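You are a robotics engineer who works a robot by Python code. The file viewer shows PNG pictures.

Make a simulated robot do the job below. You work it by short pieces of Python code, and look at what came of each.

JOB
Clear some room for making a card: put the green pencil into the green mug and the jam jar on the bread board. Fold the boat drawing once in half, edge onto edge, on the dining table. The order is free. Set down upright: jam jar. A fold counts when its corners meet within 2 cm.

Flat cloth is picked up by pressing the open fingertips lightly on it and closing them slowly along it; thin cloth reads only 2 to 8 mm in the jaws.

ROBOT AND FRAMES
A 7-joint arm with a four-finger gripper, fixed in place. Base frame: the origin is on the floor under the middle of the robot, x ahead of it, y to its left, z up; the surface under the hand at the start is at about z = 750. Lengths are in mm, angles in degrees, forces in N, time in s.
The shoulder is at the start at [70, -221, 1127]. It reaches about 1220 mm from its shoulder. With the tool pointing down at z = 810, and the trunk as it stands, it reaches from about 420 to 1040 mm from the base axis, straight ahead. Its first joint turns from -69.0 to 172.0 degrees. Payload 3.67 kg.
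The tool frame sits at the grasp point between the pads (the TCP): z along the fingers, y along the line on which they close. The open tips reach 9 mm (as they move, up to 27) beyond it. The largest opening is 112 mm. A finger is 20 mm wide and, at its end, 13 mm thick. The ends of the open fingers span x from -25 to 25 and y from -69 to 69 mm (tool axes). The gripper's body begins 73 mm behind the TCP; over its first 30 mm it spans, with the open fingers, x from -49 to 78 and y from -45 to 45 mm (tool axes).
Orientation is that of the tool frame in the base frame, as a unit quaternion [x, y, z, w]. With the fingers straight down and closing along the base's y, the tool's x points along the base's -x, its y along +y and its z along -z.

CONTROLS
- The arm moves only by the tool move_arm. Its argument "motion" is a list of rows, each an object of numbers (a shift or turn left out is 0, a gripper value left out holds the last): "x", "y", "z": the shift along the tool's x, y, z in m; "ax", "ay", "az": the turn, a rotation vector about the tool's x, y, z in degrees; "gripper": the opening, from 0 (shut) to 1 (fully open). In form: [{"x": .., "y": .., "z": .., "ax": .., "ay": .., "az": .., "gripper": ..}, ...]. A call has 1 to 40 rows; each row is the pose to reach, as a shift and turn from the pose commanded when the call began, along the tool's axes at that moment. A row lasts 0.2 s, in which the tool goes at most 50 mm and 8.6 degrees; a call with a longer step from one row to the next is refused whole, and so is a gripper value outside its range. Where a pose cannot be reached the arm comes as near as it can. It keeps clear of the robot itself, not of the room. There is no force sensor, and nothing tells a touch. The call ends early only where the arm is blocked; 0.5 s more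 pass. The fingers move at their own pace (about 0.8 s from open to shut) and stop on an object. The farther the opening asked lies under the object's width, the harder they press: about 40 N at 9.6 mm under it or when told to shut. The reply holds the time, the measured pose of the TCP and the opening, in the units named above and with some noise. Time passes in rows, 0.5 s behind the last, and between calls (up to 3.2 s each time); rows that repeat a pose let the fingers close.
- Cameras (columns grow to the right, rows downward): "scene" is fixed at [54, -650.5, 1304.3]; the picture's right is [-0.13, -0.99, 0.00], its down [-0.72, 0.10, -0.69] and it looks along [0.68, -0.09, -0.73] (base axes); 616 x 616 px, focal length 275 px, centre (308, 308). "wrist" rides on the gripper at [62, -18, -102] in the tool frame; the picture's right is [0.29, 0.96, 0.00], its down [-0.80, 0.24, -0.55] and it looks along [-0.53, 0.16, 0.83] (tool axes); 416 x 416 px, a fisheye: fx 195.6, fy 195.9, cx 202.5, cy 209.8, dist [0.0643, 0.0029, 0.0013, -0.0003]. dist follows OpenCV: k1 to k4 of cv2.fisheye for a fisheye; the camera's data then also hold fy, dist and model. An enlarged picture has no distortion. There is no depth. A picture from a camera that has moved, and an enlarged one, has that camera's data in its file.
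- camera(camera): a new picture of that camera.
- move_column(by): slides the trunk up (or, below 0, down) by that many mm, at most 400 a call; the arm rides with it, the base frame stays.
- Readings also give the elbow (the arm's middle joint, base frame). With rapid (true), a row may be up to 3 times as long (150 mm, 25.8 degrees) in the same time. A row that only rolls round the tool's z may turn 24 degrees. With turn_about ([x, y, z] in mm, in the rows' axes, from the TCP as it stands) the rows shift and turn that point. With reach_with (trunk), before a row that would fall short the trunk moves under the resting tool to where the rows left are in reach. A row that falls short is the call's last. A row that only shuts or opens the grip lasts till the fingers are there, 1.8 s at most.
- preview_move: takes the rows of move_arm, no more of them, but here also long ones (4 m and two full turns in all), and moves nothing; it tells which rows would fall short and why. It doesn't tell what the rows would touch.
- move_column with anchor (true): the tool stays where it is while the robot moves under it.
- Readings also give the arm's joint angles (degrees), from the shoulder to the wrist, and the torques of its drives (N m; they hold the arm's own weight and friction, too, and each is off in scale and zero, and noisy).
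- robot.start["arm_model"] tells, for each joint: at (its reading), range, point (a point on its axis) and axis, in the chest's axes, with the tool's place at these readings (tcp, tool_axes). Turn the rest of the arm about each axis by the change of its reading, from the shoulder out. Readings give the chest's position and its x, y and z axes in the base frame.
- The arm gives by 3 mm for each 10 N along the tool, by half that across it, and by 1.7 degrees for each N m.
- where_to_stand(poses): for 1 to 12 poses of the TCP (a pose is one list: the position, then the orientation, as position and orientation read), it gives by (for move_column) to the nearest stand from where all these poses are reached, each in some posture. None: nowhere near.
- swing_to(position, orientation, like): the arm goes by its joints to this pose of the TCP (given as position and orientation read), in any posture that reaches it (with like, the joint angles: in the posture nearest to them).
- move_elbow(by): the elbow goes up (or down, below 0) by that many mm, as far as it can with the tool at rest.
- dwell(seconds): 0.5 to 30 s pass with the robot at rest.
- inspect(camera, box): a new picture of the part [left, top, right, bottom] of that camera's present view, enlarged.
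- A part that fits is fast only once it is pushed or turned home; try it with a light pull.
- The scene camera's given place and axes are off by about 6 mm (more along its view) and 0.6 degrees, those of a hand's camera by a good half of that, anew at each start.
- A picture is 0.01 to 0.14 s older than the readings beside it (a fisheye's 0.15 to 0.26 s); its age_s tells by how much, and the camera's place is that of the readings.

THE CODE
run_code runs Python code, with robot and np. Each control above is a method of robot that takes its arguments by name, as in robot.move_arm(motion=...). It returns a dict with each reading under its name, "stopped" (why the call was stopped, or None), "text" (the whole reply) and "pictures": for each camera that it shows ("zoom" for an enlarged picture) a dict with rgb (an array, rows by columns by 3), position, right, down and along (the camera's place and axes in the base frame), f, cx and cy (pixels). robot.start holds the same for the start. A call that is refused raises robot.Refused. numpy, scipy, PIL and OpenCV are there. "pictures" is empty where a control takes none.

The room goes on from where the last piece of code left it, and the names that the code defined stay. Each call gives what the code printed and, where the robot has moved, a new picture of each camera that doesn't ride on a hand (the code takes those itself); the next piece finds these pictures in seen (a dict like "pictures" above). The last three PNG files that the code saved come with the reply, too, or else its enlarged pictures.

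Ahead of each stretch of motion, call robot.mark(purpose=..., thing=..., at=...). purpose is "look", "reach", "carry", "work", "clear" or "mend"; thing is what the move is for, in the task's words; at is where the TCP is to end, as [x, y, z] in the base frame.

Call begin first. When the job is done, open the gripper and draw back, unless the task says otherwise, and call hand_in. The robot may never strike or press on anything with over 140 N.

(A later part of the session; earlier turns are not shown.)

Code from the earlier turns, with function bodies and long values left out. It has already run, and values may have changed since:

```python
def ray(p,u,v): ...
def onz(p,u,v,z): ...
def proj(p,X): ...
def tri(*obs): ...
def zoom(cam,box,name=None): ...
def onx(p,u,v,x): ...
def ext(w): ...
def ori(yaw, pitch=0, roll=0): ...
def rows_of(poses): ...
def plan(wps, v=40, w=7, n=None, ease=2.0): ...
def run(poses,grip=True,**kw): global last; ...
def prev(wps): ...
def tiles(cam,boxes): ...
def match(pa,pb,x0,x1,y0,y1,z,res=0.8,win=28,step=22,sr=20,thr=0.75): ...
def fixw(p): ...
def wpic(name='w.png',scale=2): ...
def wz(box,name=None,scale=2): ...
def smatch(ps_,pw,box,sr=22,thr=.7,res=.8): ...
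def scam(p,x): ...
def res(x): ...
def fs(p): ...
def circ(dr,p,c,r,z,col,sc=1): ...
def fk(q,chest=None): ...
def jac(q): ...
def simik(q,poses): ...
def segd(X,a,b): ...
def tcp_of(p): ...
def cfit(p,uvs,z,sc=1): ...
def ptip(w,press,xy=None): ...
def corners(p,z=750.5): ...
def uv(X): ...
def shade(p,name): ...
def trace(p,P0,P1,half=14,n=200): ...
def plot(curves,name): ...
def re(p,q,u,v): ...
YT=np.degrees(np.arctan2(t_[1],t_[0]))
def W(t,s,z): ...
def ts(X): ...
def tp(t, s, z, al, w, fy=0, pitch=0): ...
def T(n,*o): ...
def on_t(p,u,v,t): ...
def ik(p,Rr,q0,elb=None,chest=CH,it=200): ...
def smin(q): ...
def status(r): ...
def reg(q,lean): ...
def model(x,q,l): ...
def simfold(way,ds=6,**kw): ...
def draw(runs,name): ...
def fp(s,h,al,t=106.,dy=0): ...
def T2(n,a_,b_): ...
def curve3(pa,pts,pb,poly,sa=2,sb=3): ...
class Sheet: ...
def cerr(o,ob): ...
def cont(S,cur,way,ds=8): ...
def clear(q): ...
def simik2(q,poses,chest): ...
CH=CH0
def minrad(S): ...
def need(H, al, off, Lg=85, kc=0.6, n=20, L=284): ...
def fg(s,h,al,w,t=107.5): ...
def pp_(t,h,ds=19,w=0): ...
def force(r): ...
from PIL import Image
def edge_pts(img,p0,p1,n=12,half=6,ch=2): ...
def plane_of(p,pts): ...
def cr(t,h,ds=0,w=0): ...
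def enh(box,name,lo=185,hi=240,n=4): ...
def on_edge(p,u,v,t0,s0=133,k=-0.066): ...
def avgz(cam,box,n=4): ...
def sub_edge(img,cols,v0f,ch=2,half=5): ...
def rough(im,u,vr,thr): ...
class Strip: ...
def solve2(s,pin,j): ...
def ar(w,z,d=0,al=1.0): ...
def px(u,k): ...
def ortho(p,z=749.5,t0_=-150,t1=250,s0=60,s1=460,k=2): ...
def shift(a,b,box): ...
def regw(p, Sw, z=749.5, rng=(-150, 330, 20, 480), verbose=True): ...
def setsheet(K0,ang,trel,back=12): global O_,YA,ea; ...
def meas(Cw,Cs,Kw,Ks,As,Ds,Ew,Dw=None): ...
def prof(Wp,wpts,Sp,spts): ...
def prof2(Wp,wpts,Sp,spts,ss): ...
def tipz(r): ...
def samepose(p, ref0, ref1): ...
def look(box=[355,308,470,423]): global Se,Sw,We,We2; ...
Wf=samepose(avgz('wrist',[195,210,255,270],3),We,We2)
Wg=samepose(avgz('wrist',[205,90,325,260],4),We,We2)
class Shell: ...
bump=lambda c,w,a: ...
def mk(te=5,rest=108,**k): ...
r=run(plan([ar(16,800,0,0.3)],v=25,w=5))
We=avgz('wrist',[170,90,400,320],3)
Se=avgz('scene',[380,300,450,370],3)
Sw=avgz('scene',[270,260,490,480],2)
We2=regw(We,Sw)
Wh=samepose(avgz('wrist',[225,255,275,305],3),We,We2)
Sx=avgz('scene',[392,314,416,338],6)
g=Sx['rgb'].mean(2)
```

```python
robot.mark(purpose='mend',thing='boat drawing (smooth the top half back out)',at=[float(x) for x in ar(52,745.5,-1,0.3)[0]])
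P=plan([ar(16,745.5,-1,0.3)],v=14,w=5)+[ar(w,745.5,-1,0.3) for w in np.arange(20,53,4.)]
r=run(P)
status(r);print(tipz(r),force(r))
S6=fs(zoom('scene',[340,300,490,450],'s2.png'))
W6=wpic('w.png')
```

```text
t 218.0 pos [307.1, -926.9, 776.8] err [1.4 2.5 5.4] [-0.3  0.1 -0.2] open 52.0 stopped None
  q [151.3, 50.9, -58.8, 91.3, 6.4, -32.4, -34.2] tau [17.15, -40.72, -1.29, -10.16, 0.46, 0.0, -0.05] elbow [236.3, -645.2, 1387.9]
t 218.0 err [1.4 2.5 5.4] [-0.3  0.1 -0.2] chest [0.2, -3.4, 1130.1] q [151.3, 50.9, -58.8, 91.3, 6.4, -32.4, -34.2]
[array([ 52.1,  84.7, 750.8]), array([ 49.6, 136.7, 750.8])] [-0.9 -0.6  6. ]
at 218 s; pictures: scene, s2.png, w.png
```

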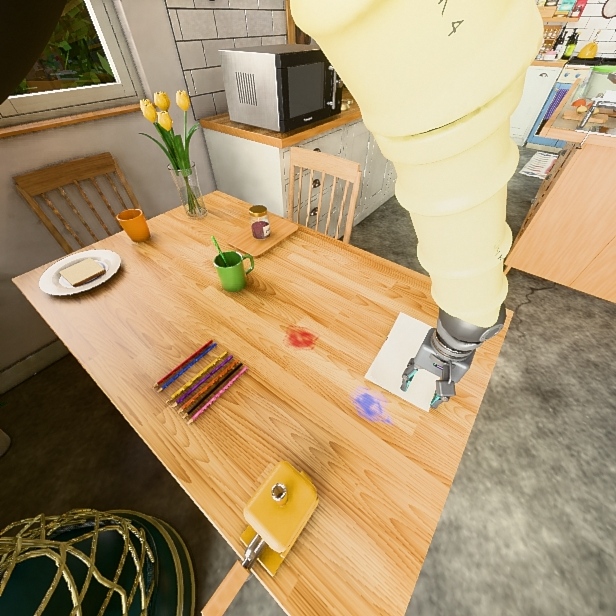

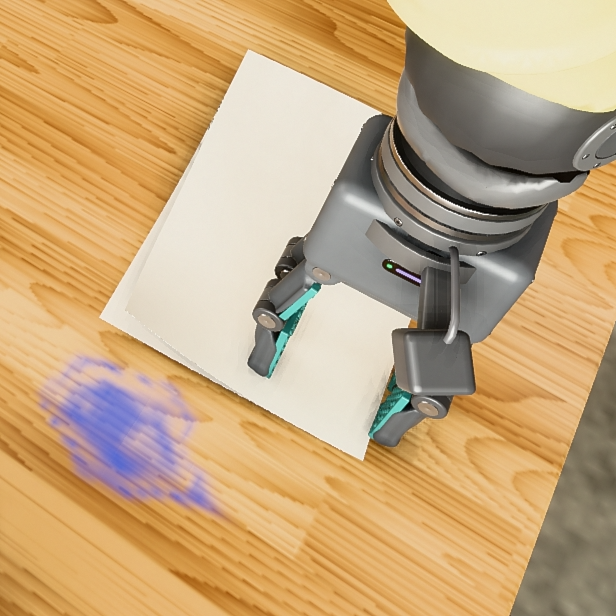

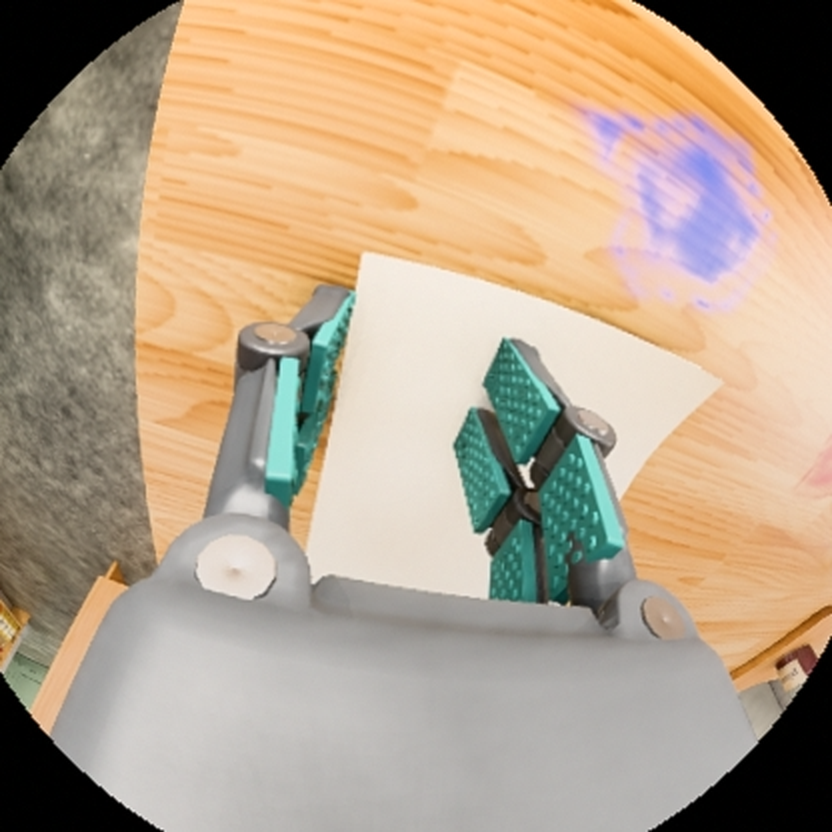

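```python
Sn=avgz('scene',[358,352,408,402],4);g=Sn['rgb'].mean(2);Image.fromarray(np.clip((g-185)/60*255,0,255).astype(np.uint8)).resize((1232,1232),Image.BICUBIC).save('sb.png')
Wn2=avgz('wrist',[300,140,390,230],3);a=Wn2['rgb'].mean(2);Image.fromarray(np.clip((a-np.percentile(a,90)+35)/45*255,0,255).astype(np.uint8)).resize((1248,1248),Image.BICUBIC).save('wb.png')
E13=enh([355,305,465,415],'e2.png',195,245,n=3)
```

```text
at 218 s; pictures: sb.png, wb.png, e2.png
```

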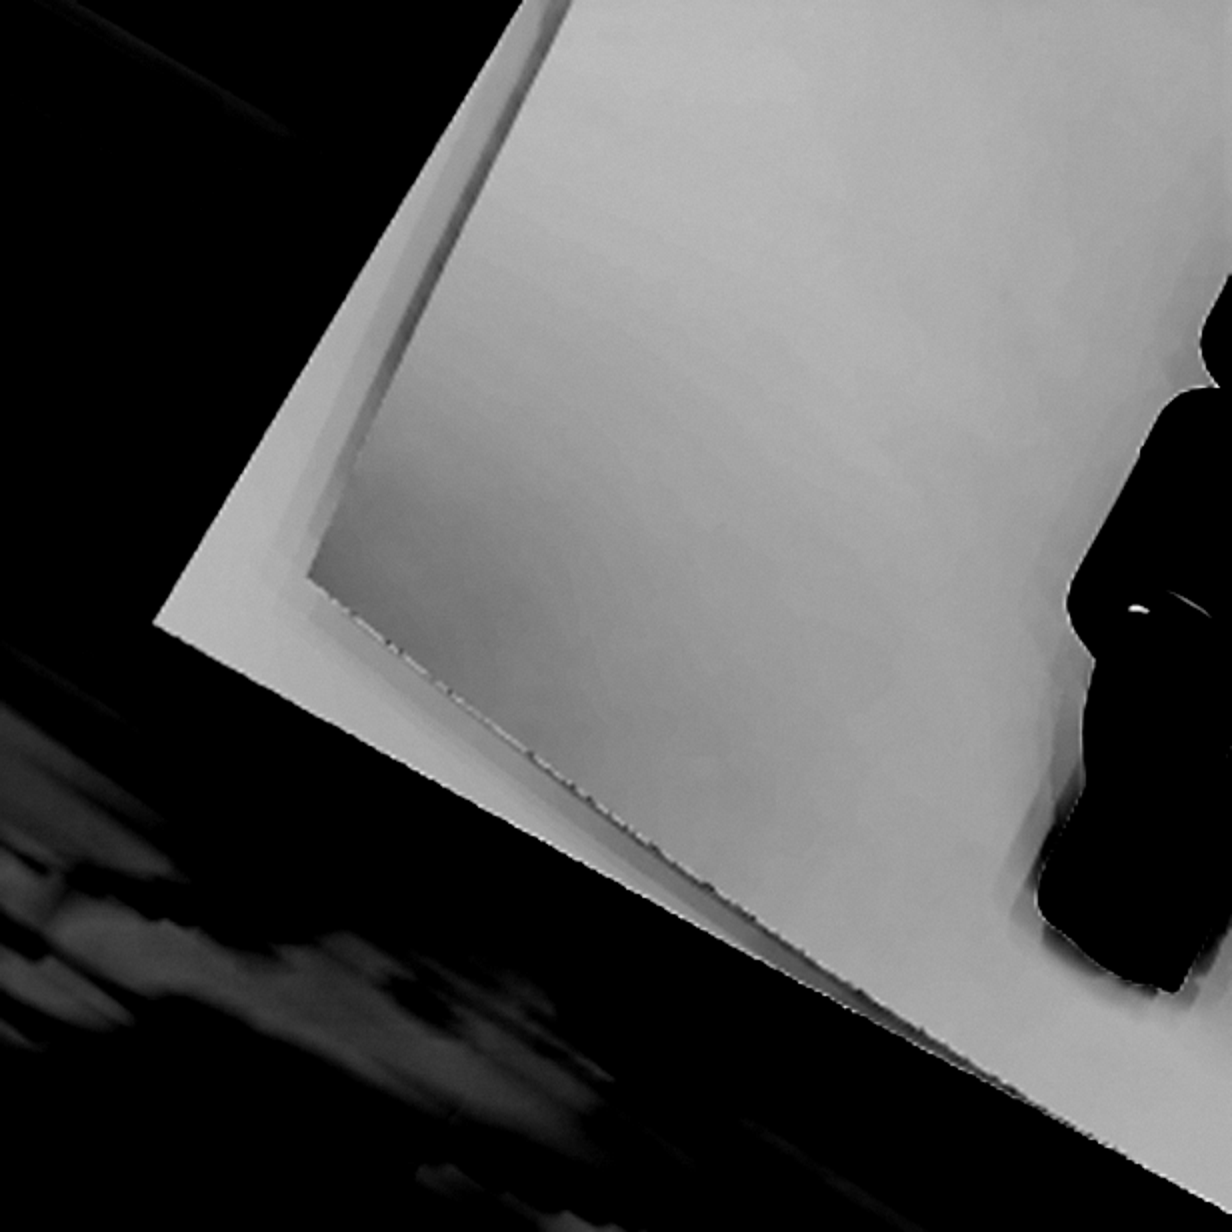

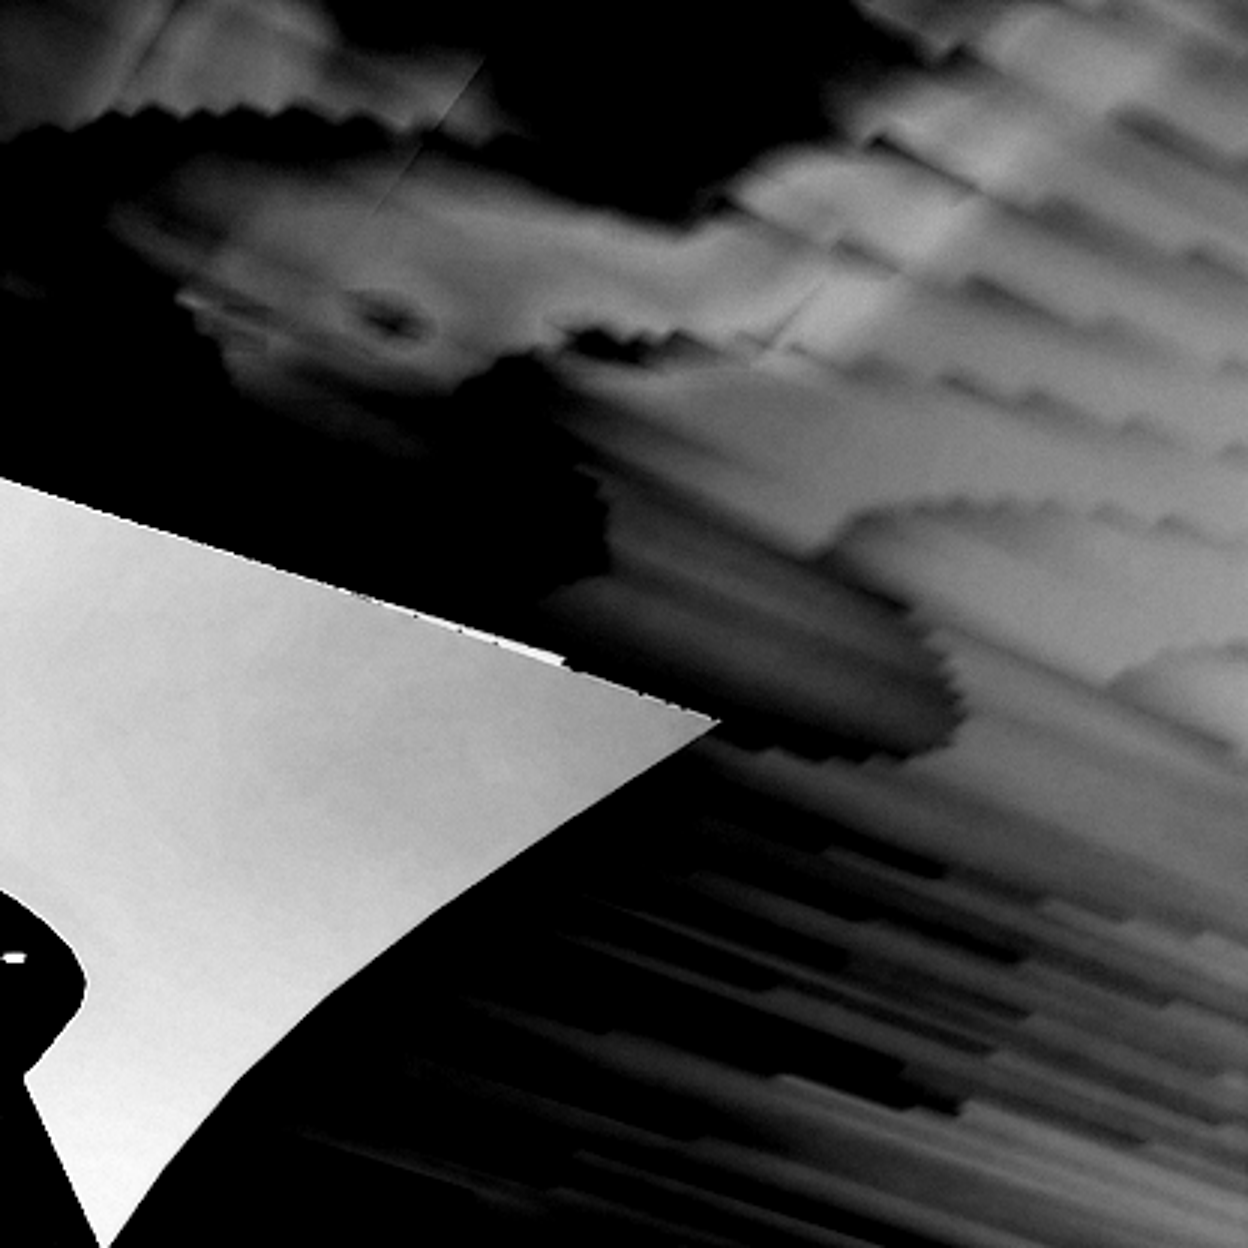

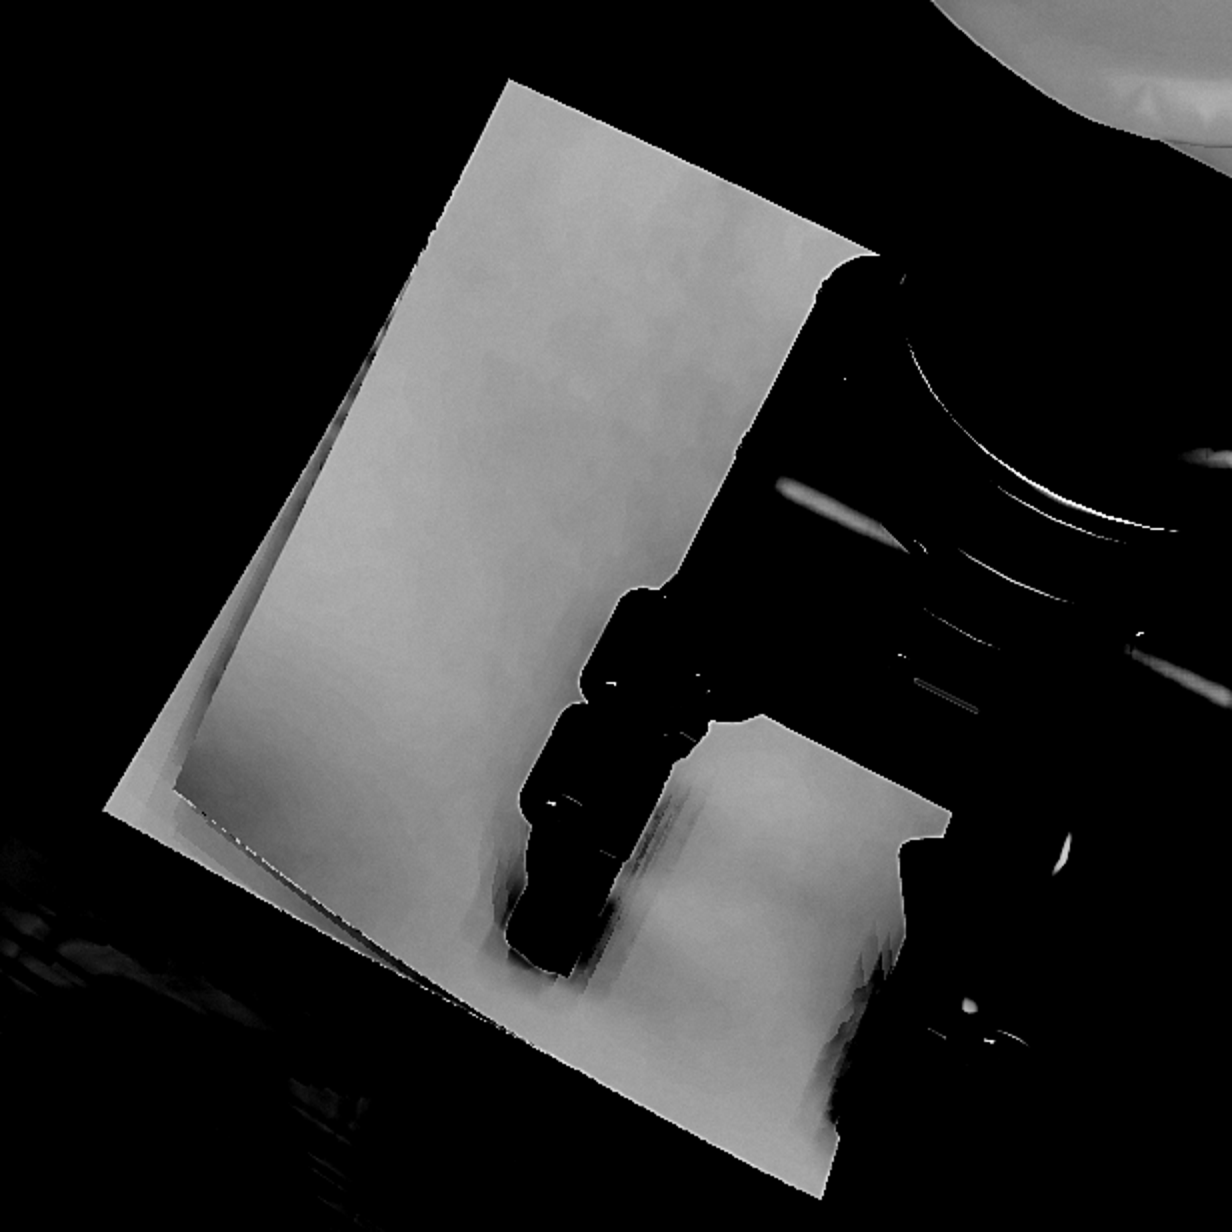

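```python
p1=ar(52,768,0,0.3)
p2=(W(150,215,880),ori(YT+3,0,-12),100)
robot.mark(purpose='clear',thing='boat drawing',at=[float(x) for x in p2[0]])
r=run(plan([p1,(W(75,135,845),ori(YT+3,0,-3),70),p2],v=30,w=5))
r=robot.dwell(seconds=1);last=r
status(r)
look([350,300,465,415])
```

```text
t 221.7 pos [449.0, -929.0, 873.7] err [-2.  -5.9 -6.3] [0.3 0.1 0.2] open 99.6 stopped None
  q [136.6, 33.9, -51.8, 86.4, 7.8, -39.3, -21.2] tau [31.33, -32.01, -6.86, -13.78, 0.19, 0.25, -0.15] elbow [372.1, -533.7, 1414.3]
t 222.7 err [-0.4 -4.1 -5.3] [0.2 0.3 0.2] chest [0.2, -3.1, 1127.3] q [136.0, 34.9, -51.4, 85.2, 7.7, -39.9, -21.3]
191 [ 1.1  6.9  4.2 -1.1 -0.9  0.5] 0.07
208 [ 0.1  0.  -0.1  0.  -0.   0.1] 0.03
207 [ 0.1 -0.   0.   0.   0.1  0. ] 0.03
at 223 s; pictures: scene, we.png, se.png
```

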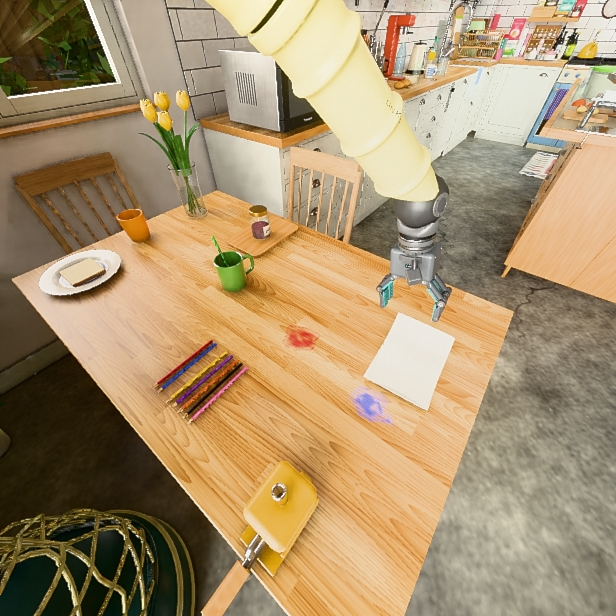

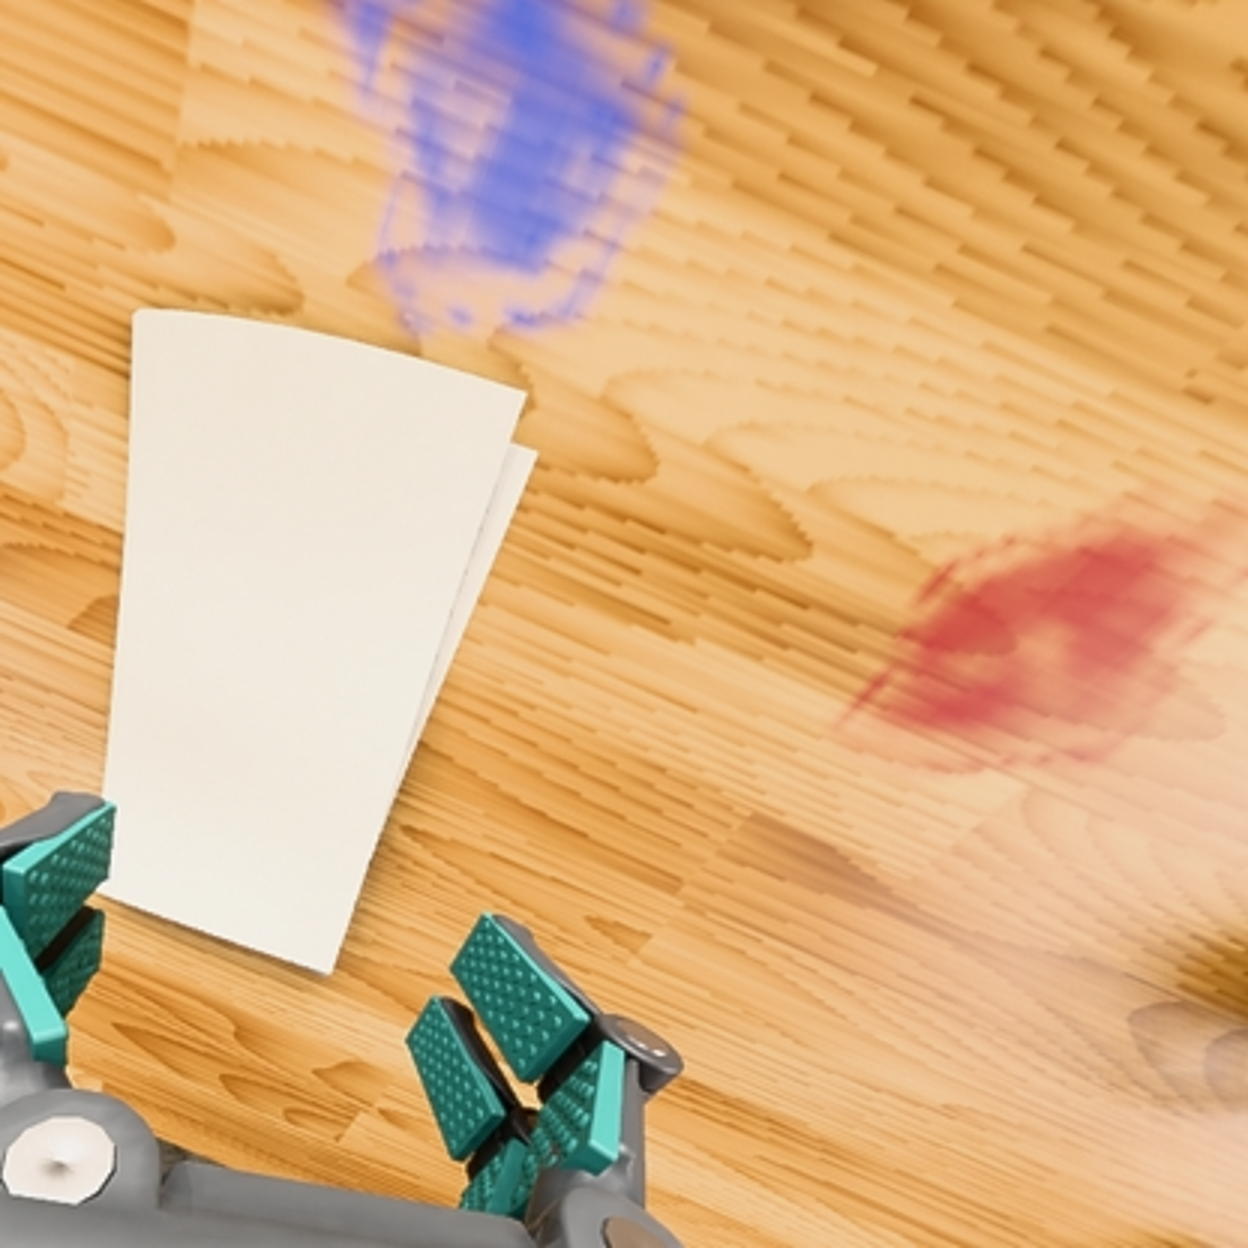

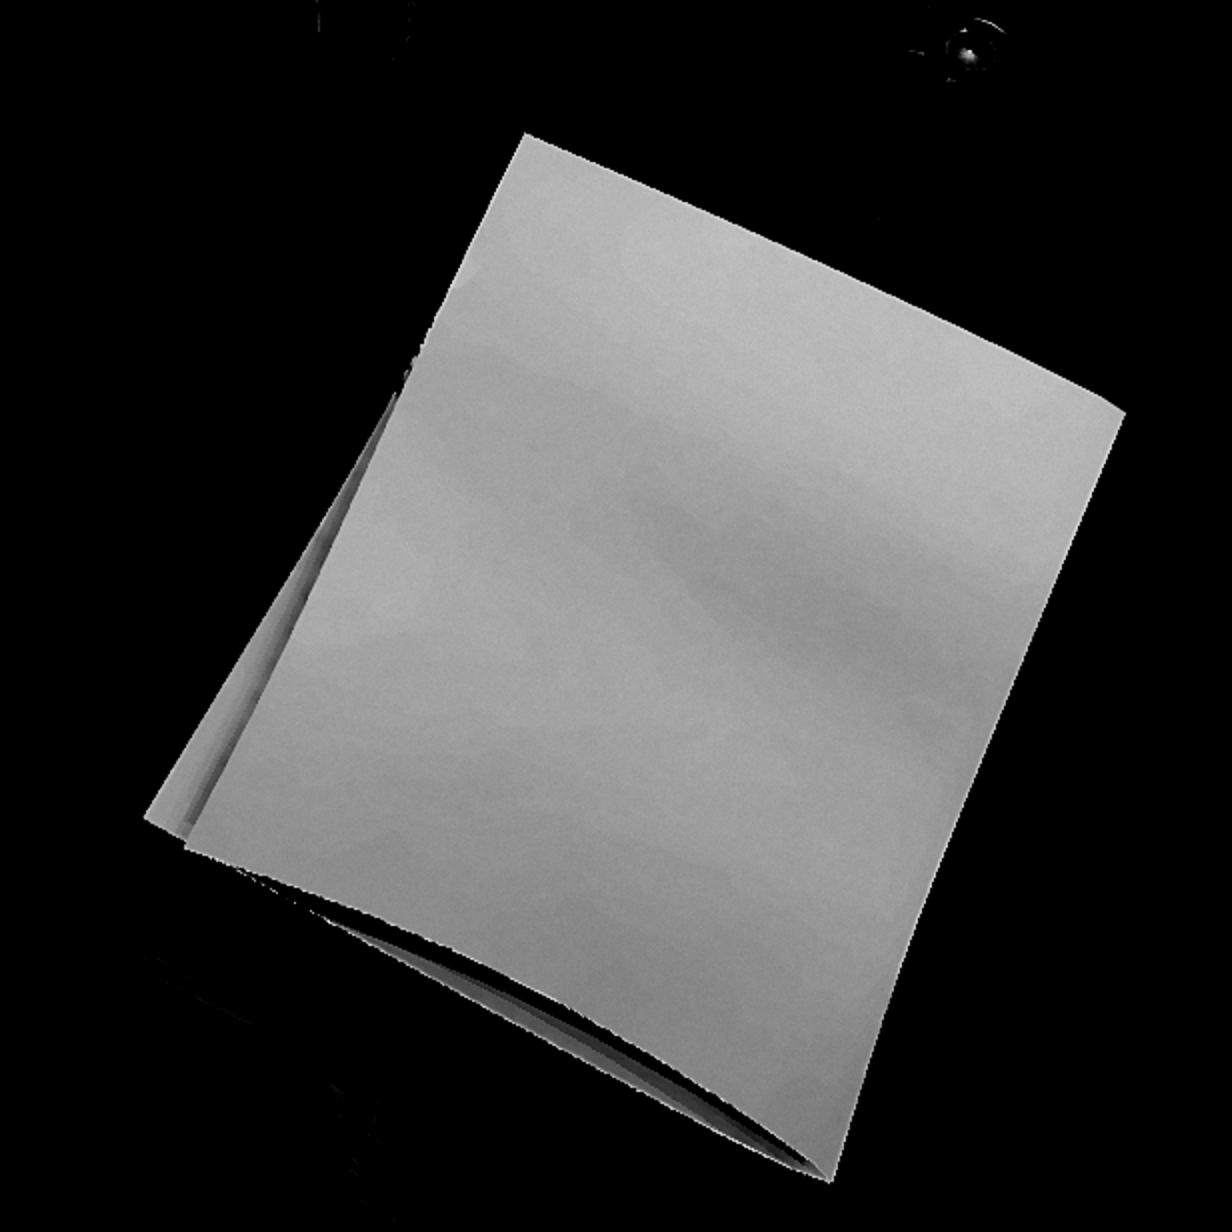

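```python
Tc=T('C',(We2,px(527,3),px(392,3)),(Se,px(184,2),px(848,2)))
Ta=T('A',(We2,px(537,3),px(452,3)),(Se,px(144,2),px(817,2)))
print(ts(Tc)-ts(Ta),np.linalg.norm(Tc-Ta))
Tk=T('crease near',(We2,px(133,3),px(314,3)),(Se,px(832,2),px(1183,2)))
Td=T('D',(We2,px(331,3),px(973,3)),(Se,px(525,2),px(132,2)))
print(ts(We2['position']))
Wf=samepose(avgz('wrist',[195,165,265,235],4),We,We2);a=Wf['rgb']
Image.fromarray(a.astype(np.uint8)).resize((1248,1248),Image.BICUBIC).save('wf.png')
a=a.mean(2);Image.fromarray(np.clip((a-np.percentile(a,85)+20)/30*255,0,255).astype(np.uint8)).resize((1248,1248),Image.BICUBIC).save('wb.png')
```

```text
C [ -3.5 213.4 759.3] [0.4, 0.4]
A [  3.2 224.7 749.8] [0.1, 0.1]
[ -6.7 -11.4   9.5] 16.25741065466626
crease near [ 13.4  82.4 753.8] [0.3, 0.3]
D [198.9 239.7 782.6] [0.4, 0.4]
[ 87.  212.3 980.7]
at 223 s; pictures: wf.png, wb.png
```

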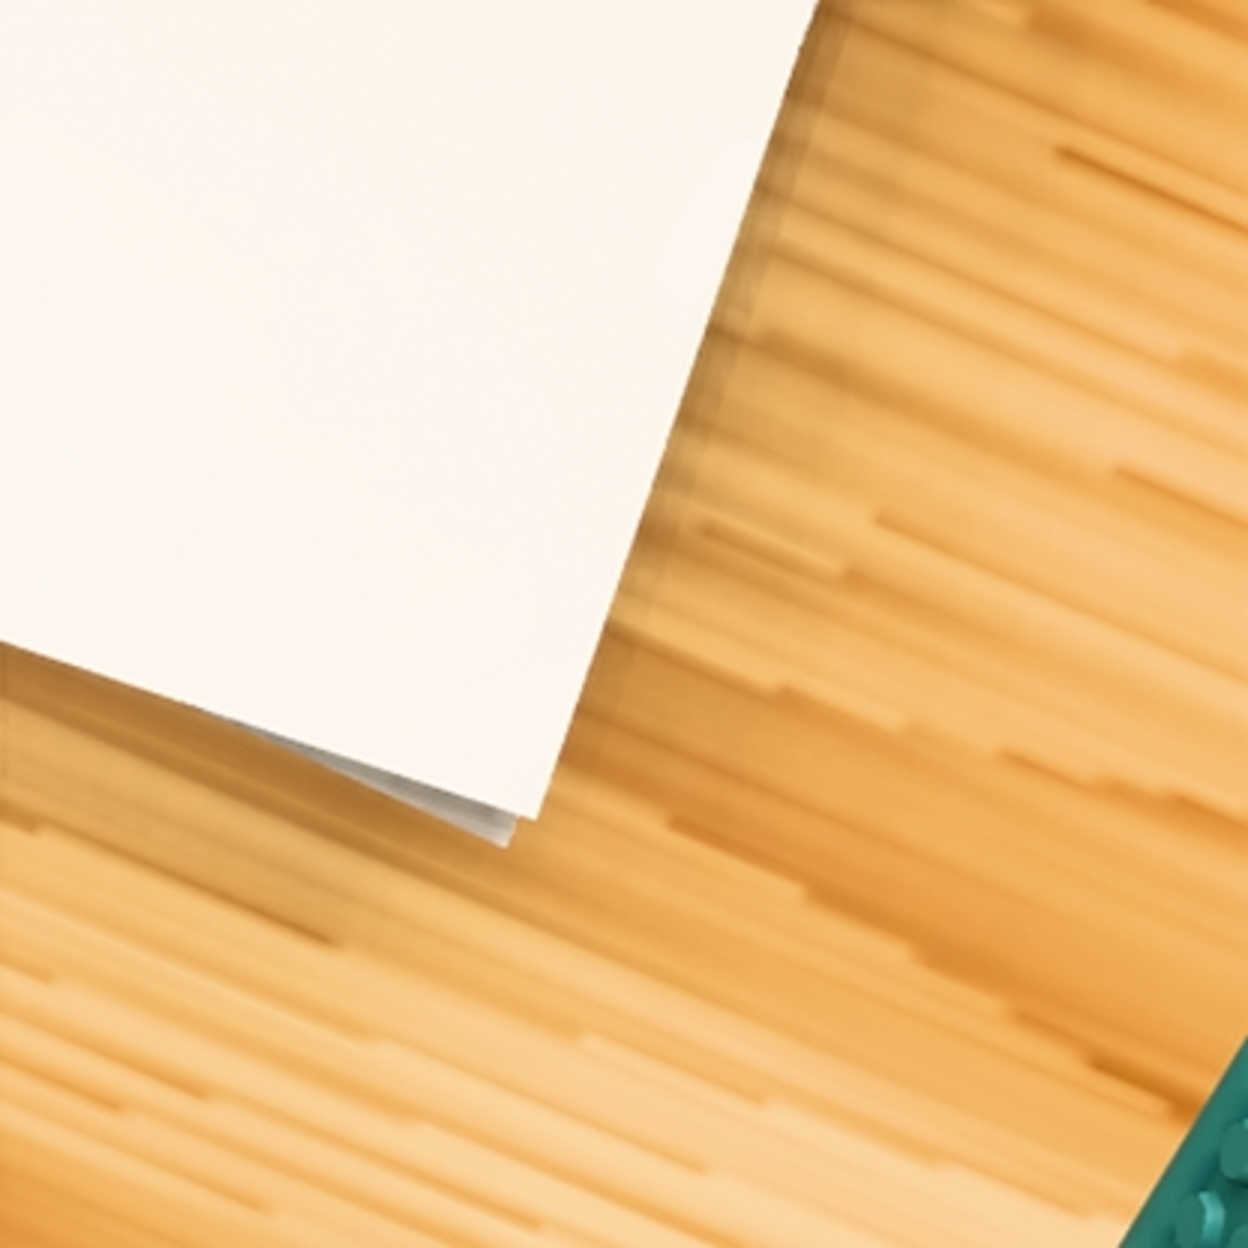

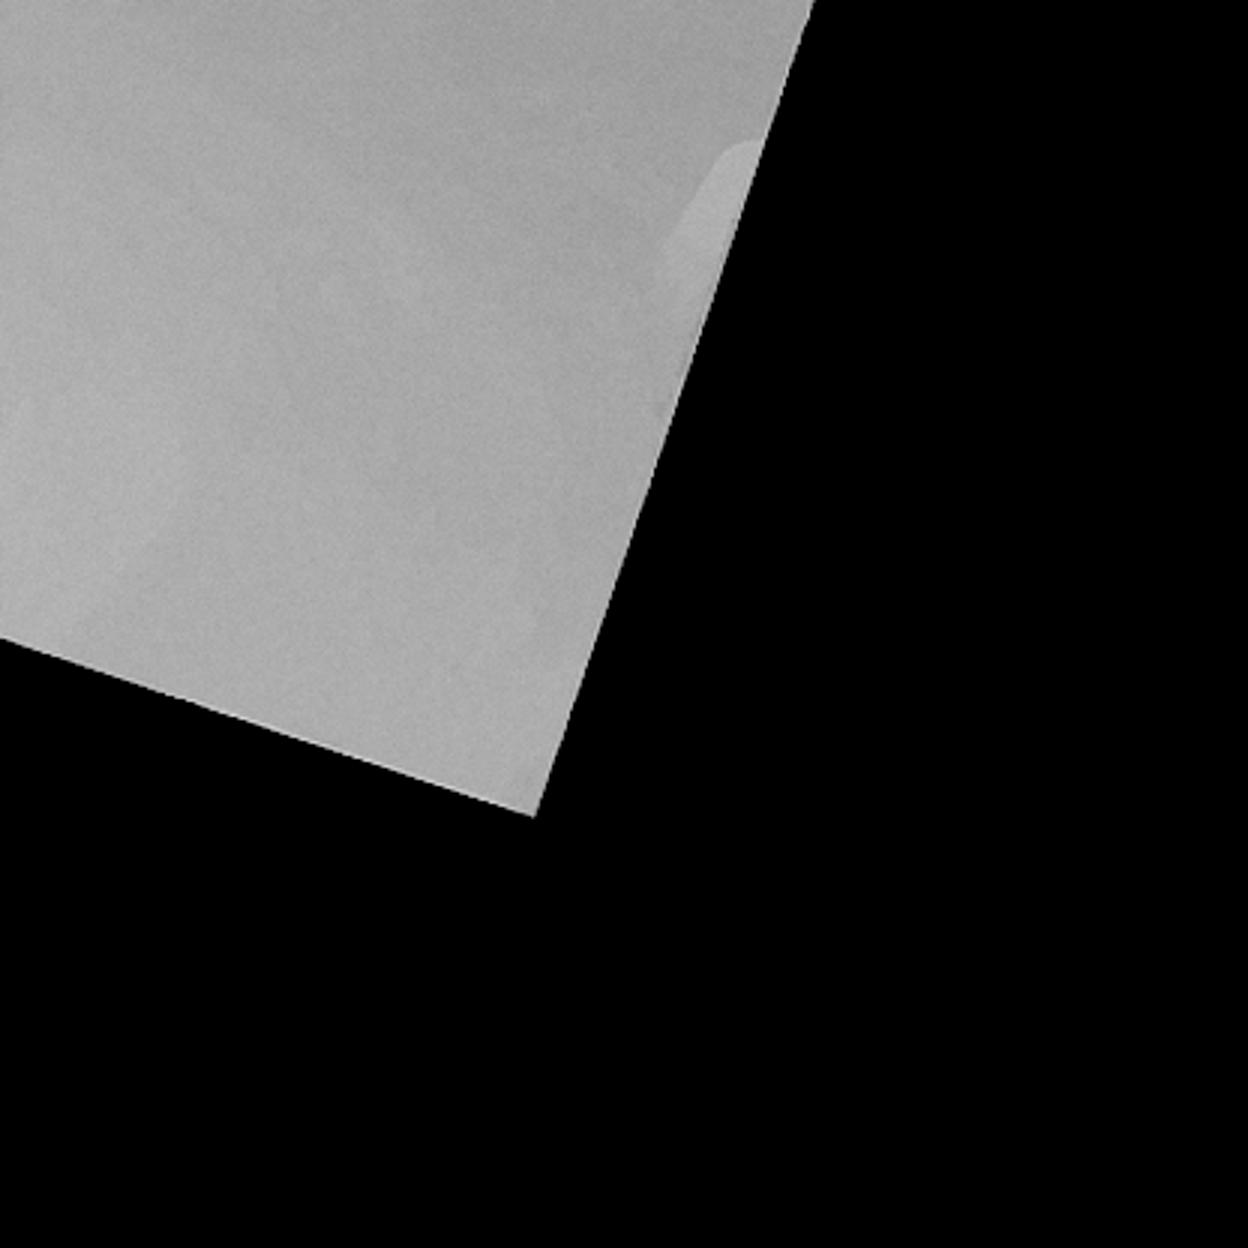

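```python
p2=(W(205,335,915),ori(YT+3,0,-32),112)
P=plan([p2],v=35,w=6)
qs=simik2(last['joint angles'],P,CH);print(np.round(qs[-1]),clear(qs[-1]))
robot.mark(purpose='clear',thing='boat drawing',at=[float(x) for x in p2[0]])
r=run(P)
r=robot.dwell(seconds=5);last=r
status(r)
Wf_old,Se_old=Wf,Se
We=avgz('wrist',[100,20,370,290],2);Se=avgz('scene',[350,300,465,415],3);Sw=avgz('scene',[270,260,490,480],2)
We2=regw(We,Sw);print(ts(We2['position']))
Image.fromarray(We['rgb'].astype(np.uint8)).resize((1248,1248),Image.BICUBIC).save('we.png')
g=Se['rgb'].mean(2);Image.fromarray(np.clip((g-200)/45*255,0,255).astype(np.uint8)).resize((1232,1232),Image.BICUBIC).save('se.png')
```

```text
[119.  17. -52.  80.   7. -46.  -6.] {'mug': 271, 'handle': 267, 'pencil': 292, 'jar': 333, 'table': 200}
t 225.3 pos [574.8, -876.5, 917.2] err [0.1 0.4 2.2] [-0.   0.2 -0.1] open 111.0 stopped None
  q [119.7, 17.1, -52.1, 80.0, 6.2, -45.9, -5.3] tau [43.71, -17.65, -13.86, -12.27, -0.23, 0.24, -0.2] elbow [506.8, -402.5, 1352.3]
t 230.3 err [-0.8  0.   1.6] [-0.   0.2 -0.1] chest [-0.1, -0.7, 1129.0] q [119.7, 17.1, -52.1, 80.0, 6.2, -45.8, -5.3]
274 [ 1.6  2.7  0.2 -0.3 -0.4  0.6] 0.04
314 [ 0.  0. -0. -0.  0.  0.] 0.04
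308 [-0. -0.  0.  0. -0. -0.] 0.03
[ 139.5  368.  1012.1]
at 230 s; pictures: scene, we.png, se.png
```

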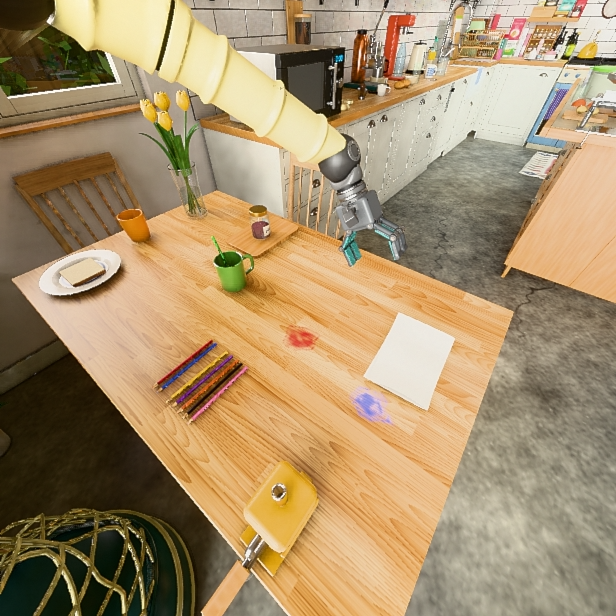

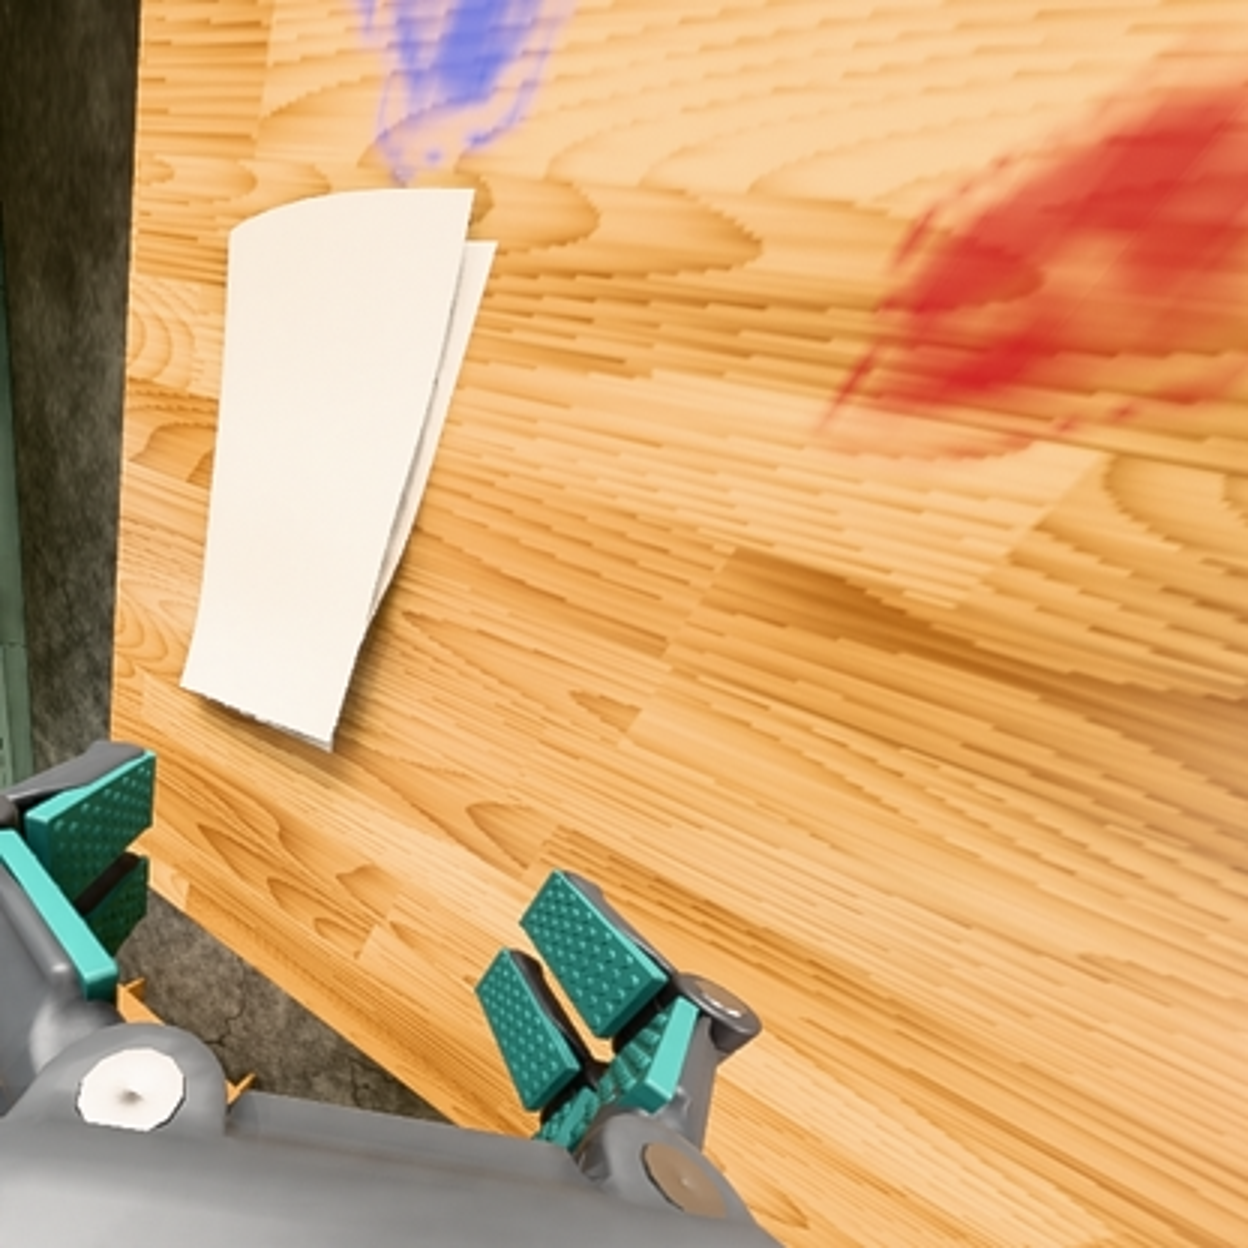

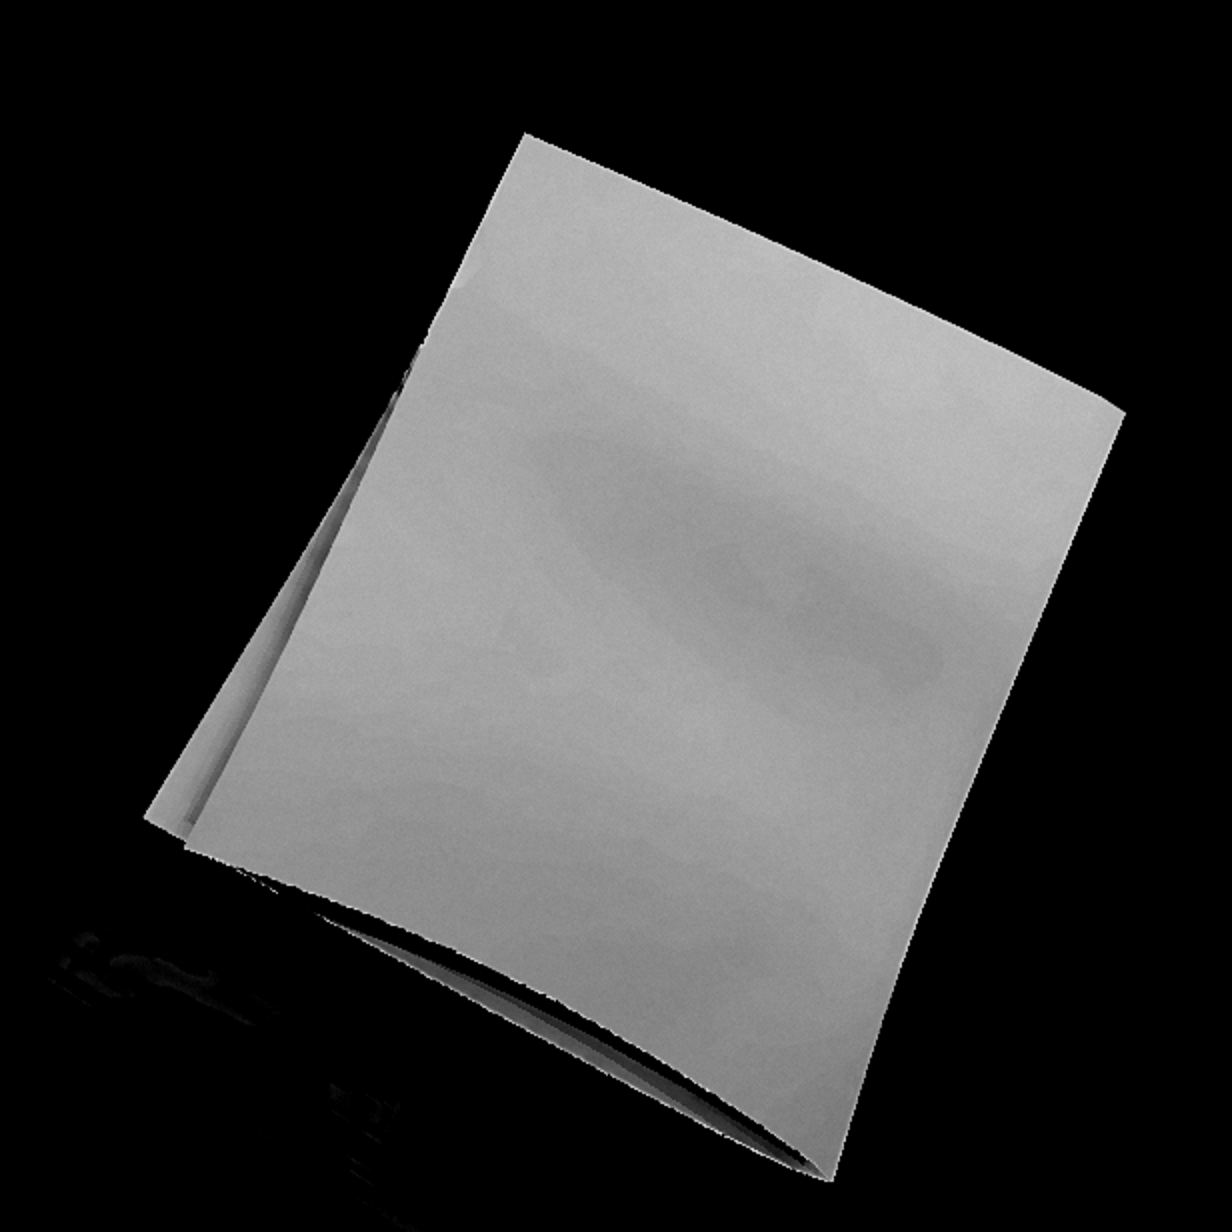

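```python
Wf2=samepose(avgz('wrist',[130,135,200,205],4),We,We2)
Image.fromarray(Wf2['rgb'].astype(np.uint8)).resize((1248,1248),Image.BICUBIC).save('wf.png')
Tc=T('C',(We2,px(475,3),px(189,3)),(Se,px(184,2),px(848,2)))
Ta=T('A',(We2,px(497,3),px(241,3)),(Se,px(144,2),px(817,2)))
print(ts(Tc)-ts(Ta),np.linalg.norm(Tc-Ta))
T('crease far',(We2,px(180,3),px(685,3)),(Se,px(1126,2),px(413,2)))
zoom('scene',[170,180,310,320],'sa.png');
zoom('scene',[330,290,480,440],'s2.png');
```

```text
C [ -3.4 213.4 758.8] [0.4, 0.4]
A [  3.1 224.8 749.7] [0.3, 0.3]
[ -6.5 -11.4   9.1] 15.978526495940901
crease far [220.2  98.1 764.5] [0.3, 0.3]
at 230 s; pictures: wf.png, sa.png, s2.png
```

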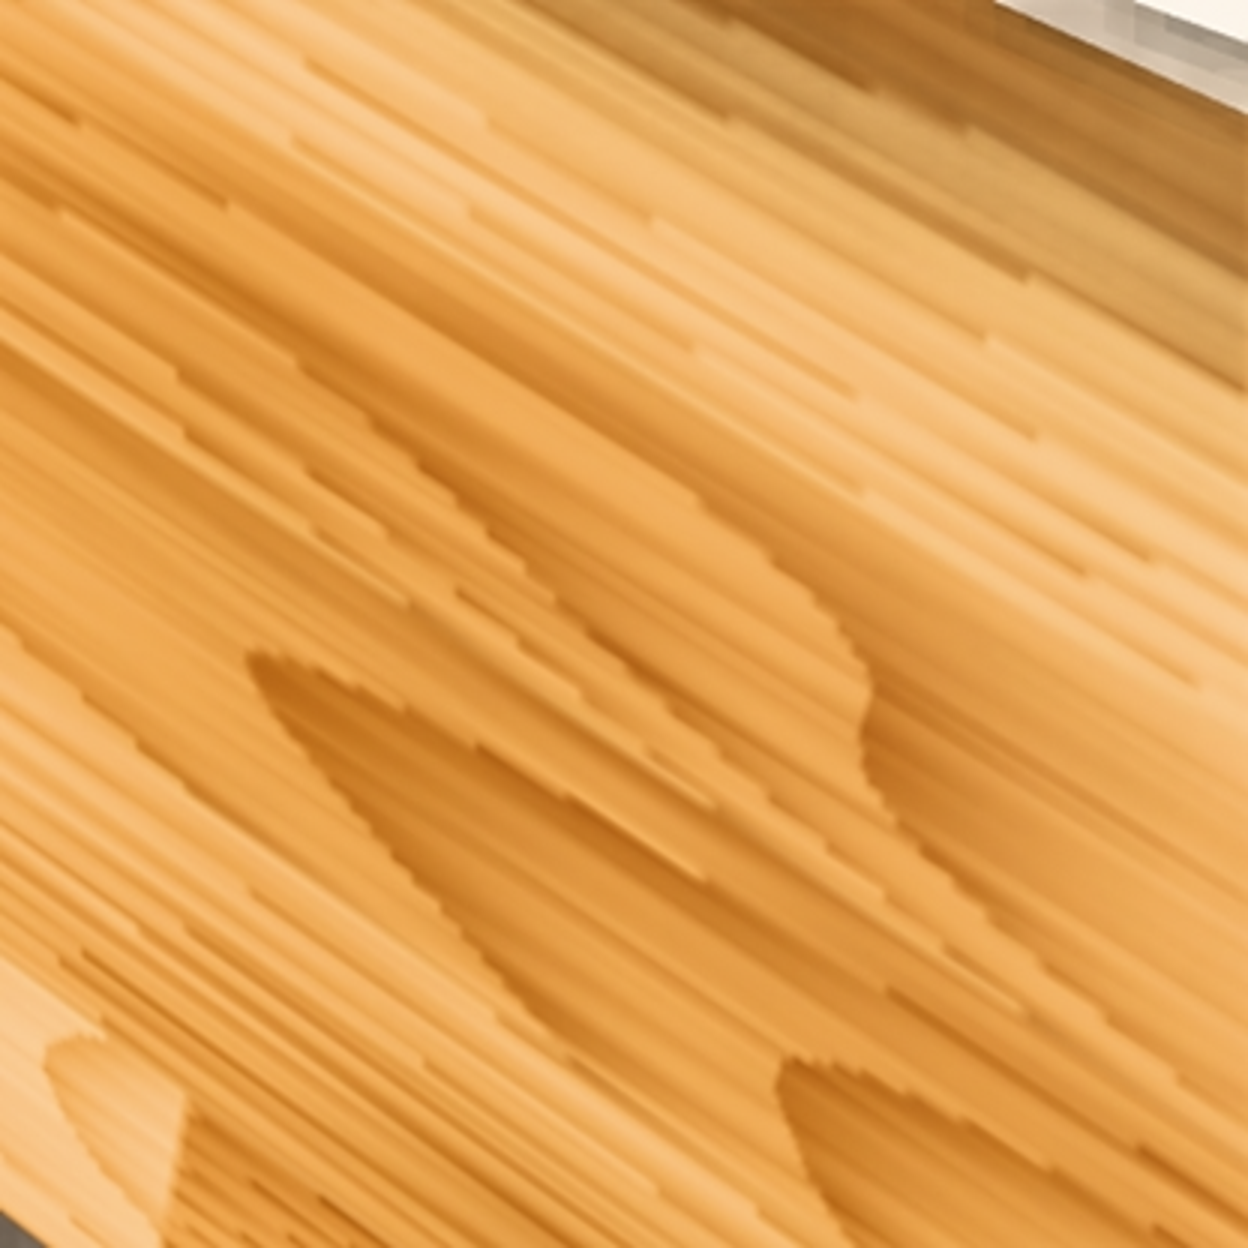

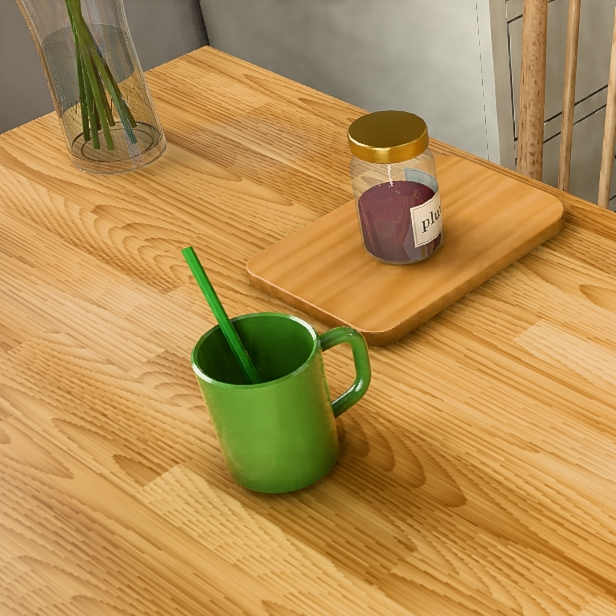

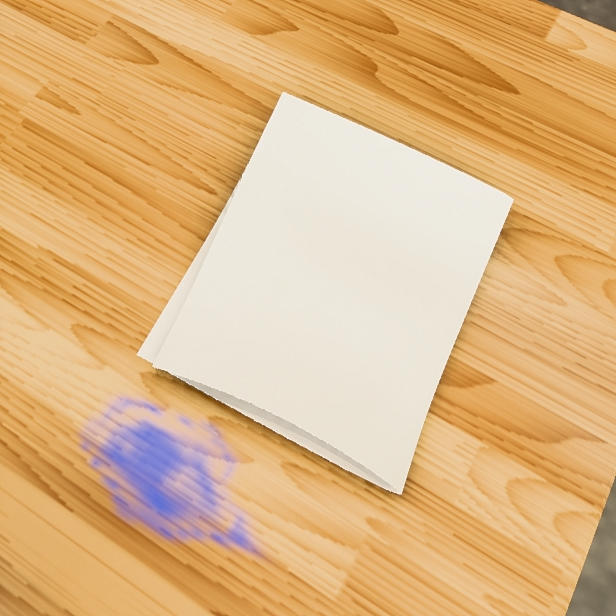

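```python
Wf2=samepose(avgz('wrist',[180,105,230,155],4),We,We2)
Image.fromarray(Wf2['rgb'].astype(np.uint8)).resize((1248,1248),Image.BICUBIC).save('wf.png')
```

```text
at 230 s; pictures: wf.png
```

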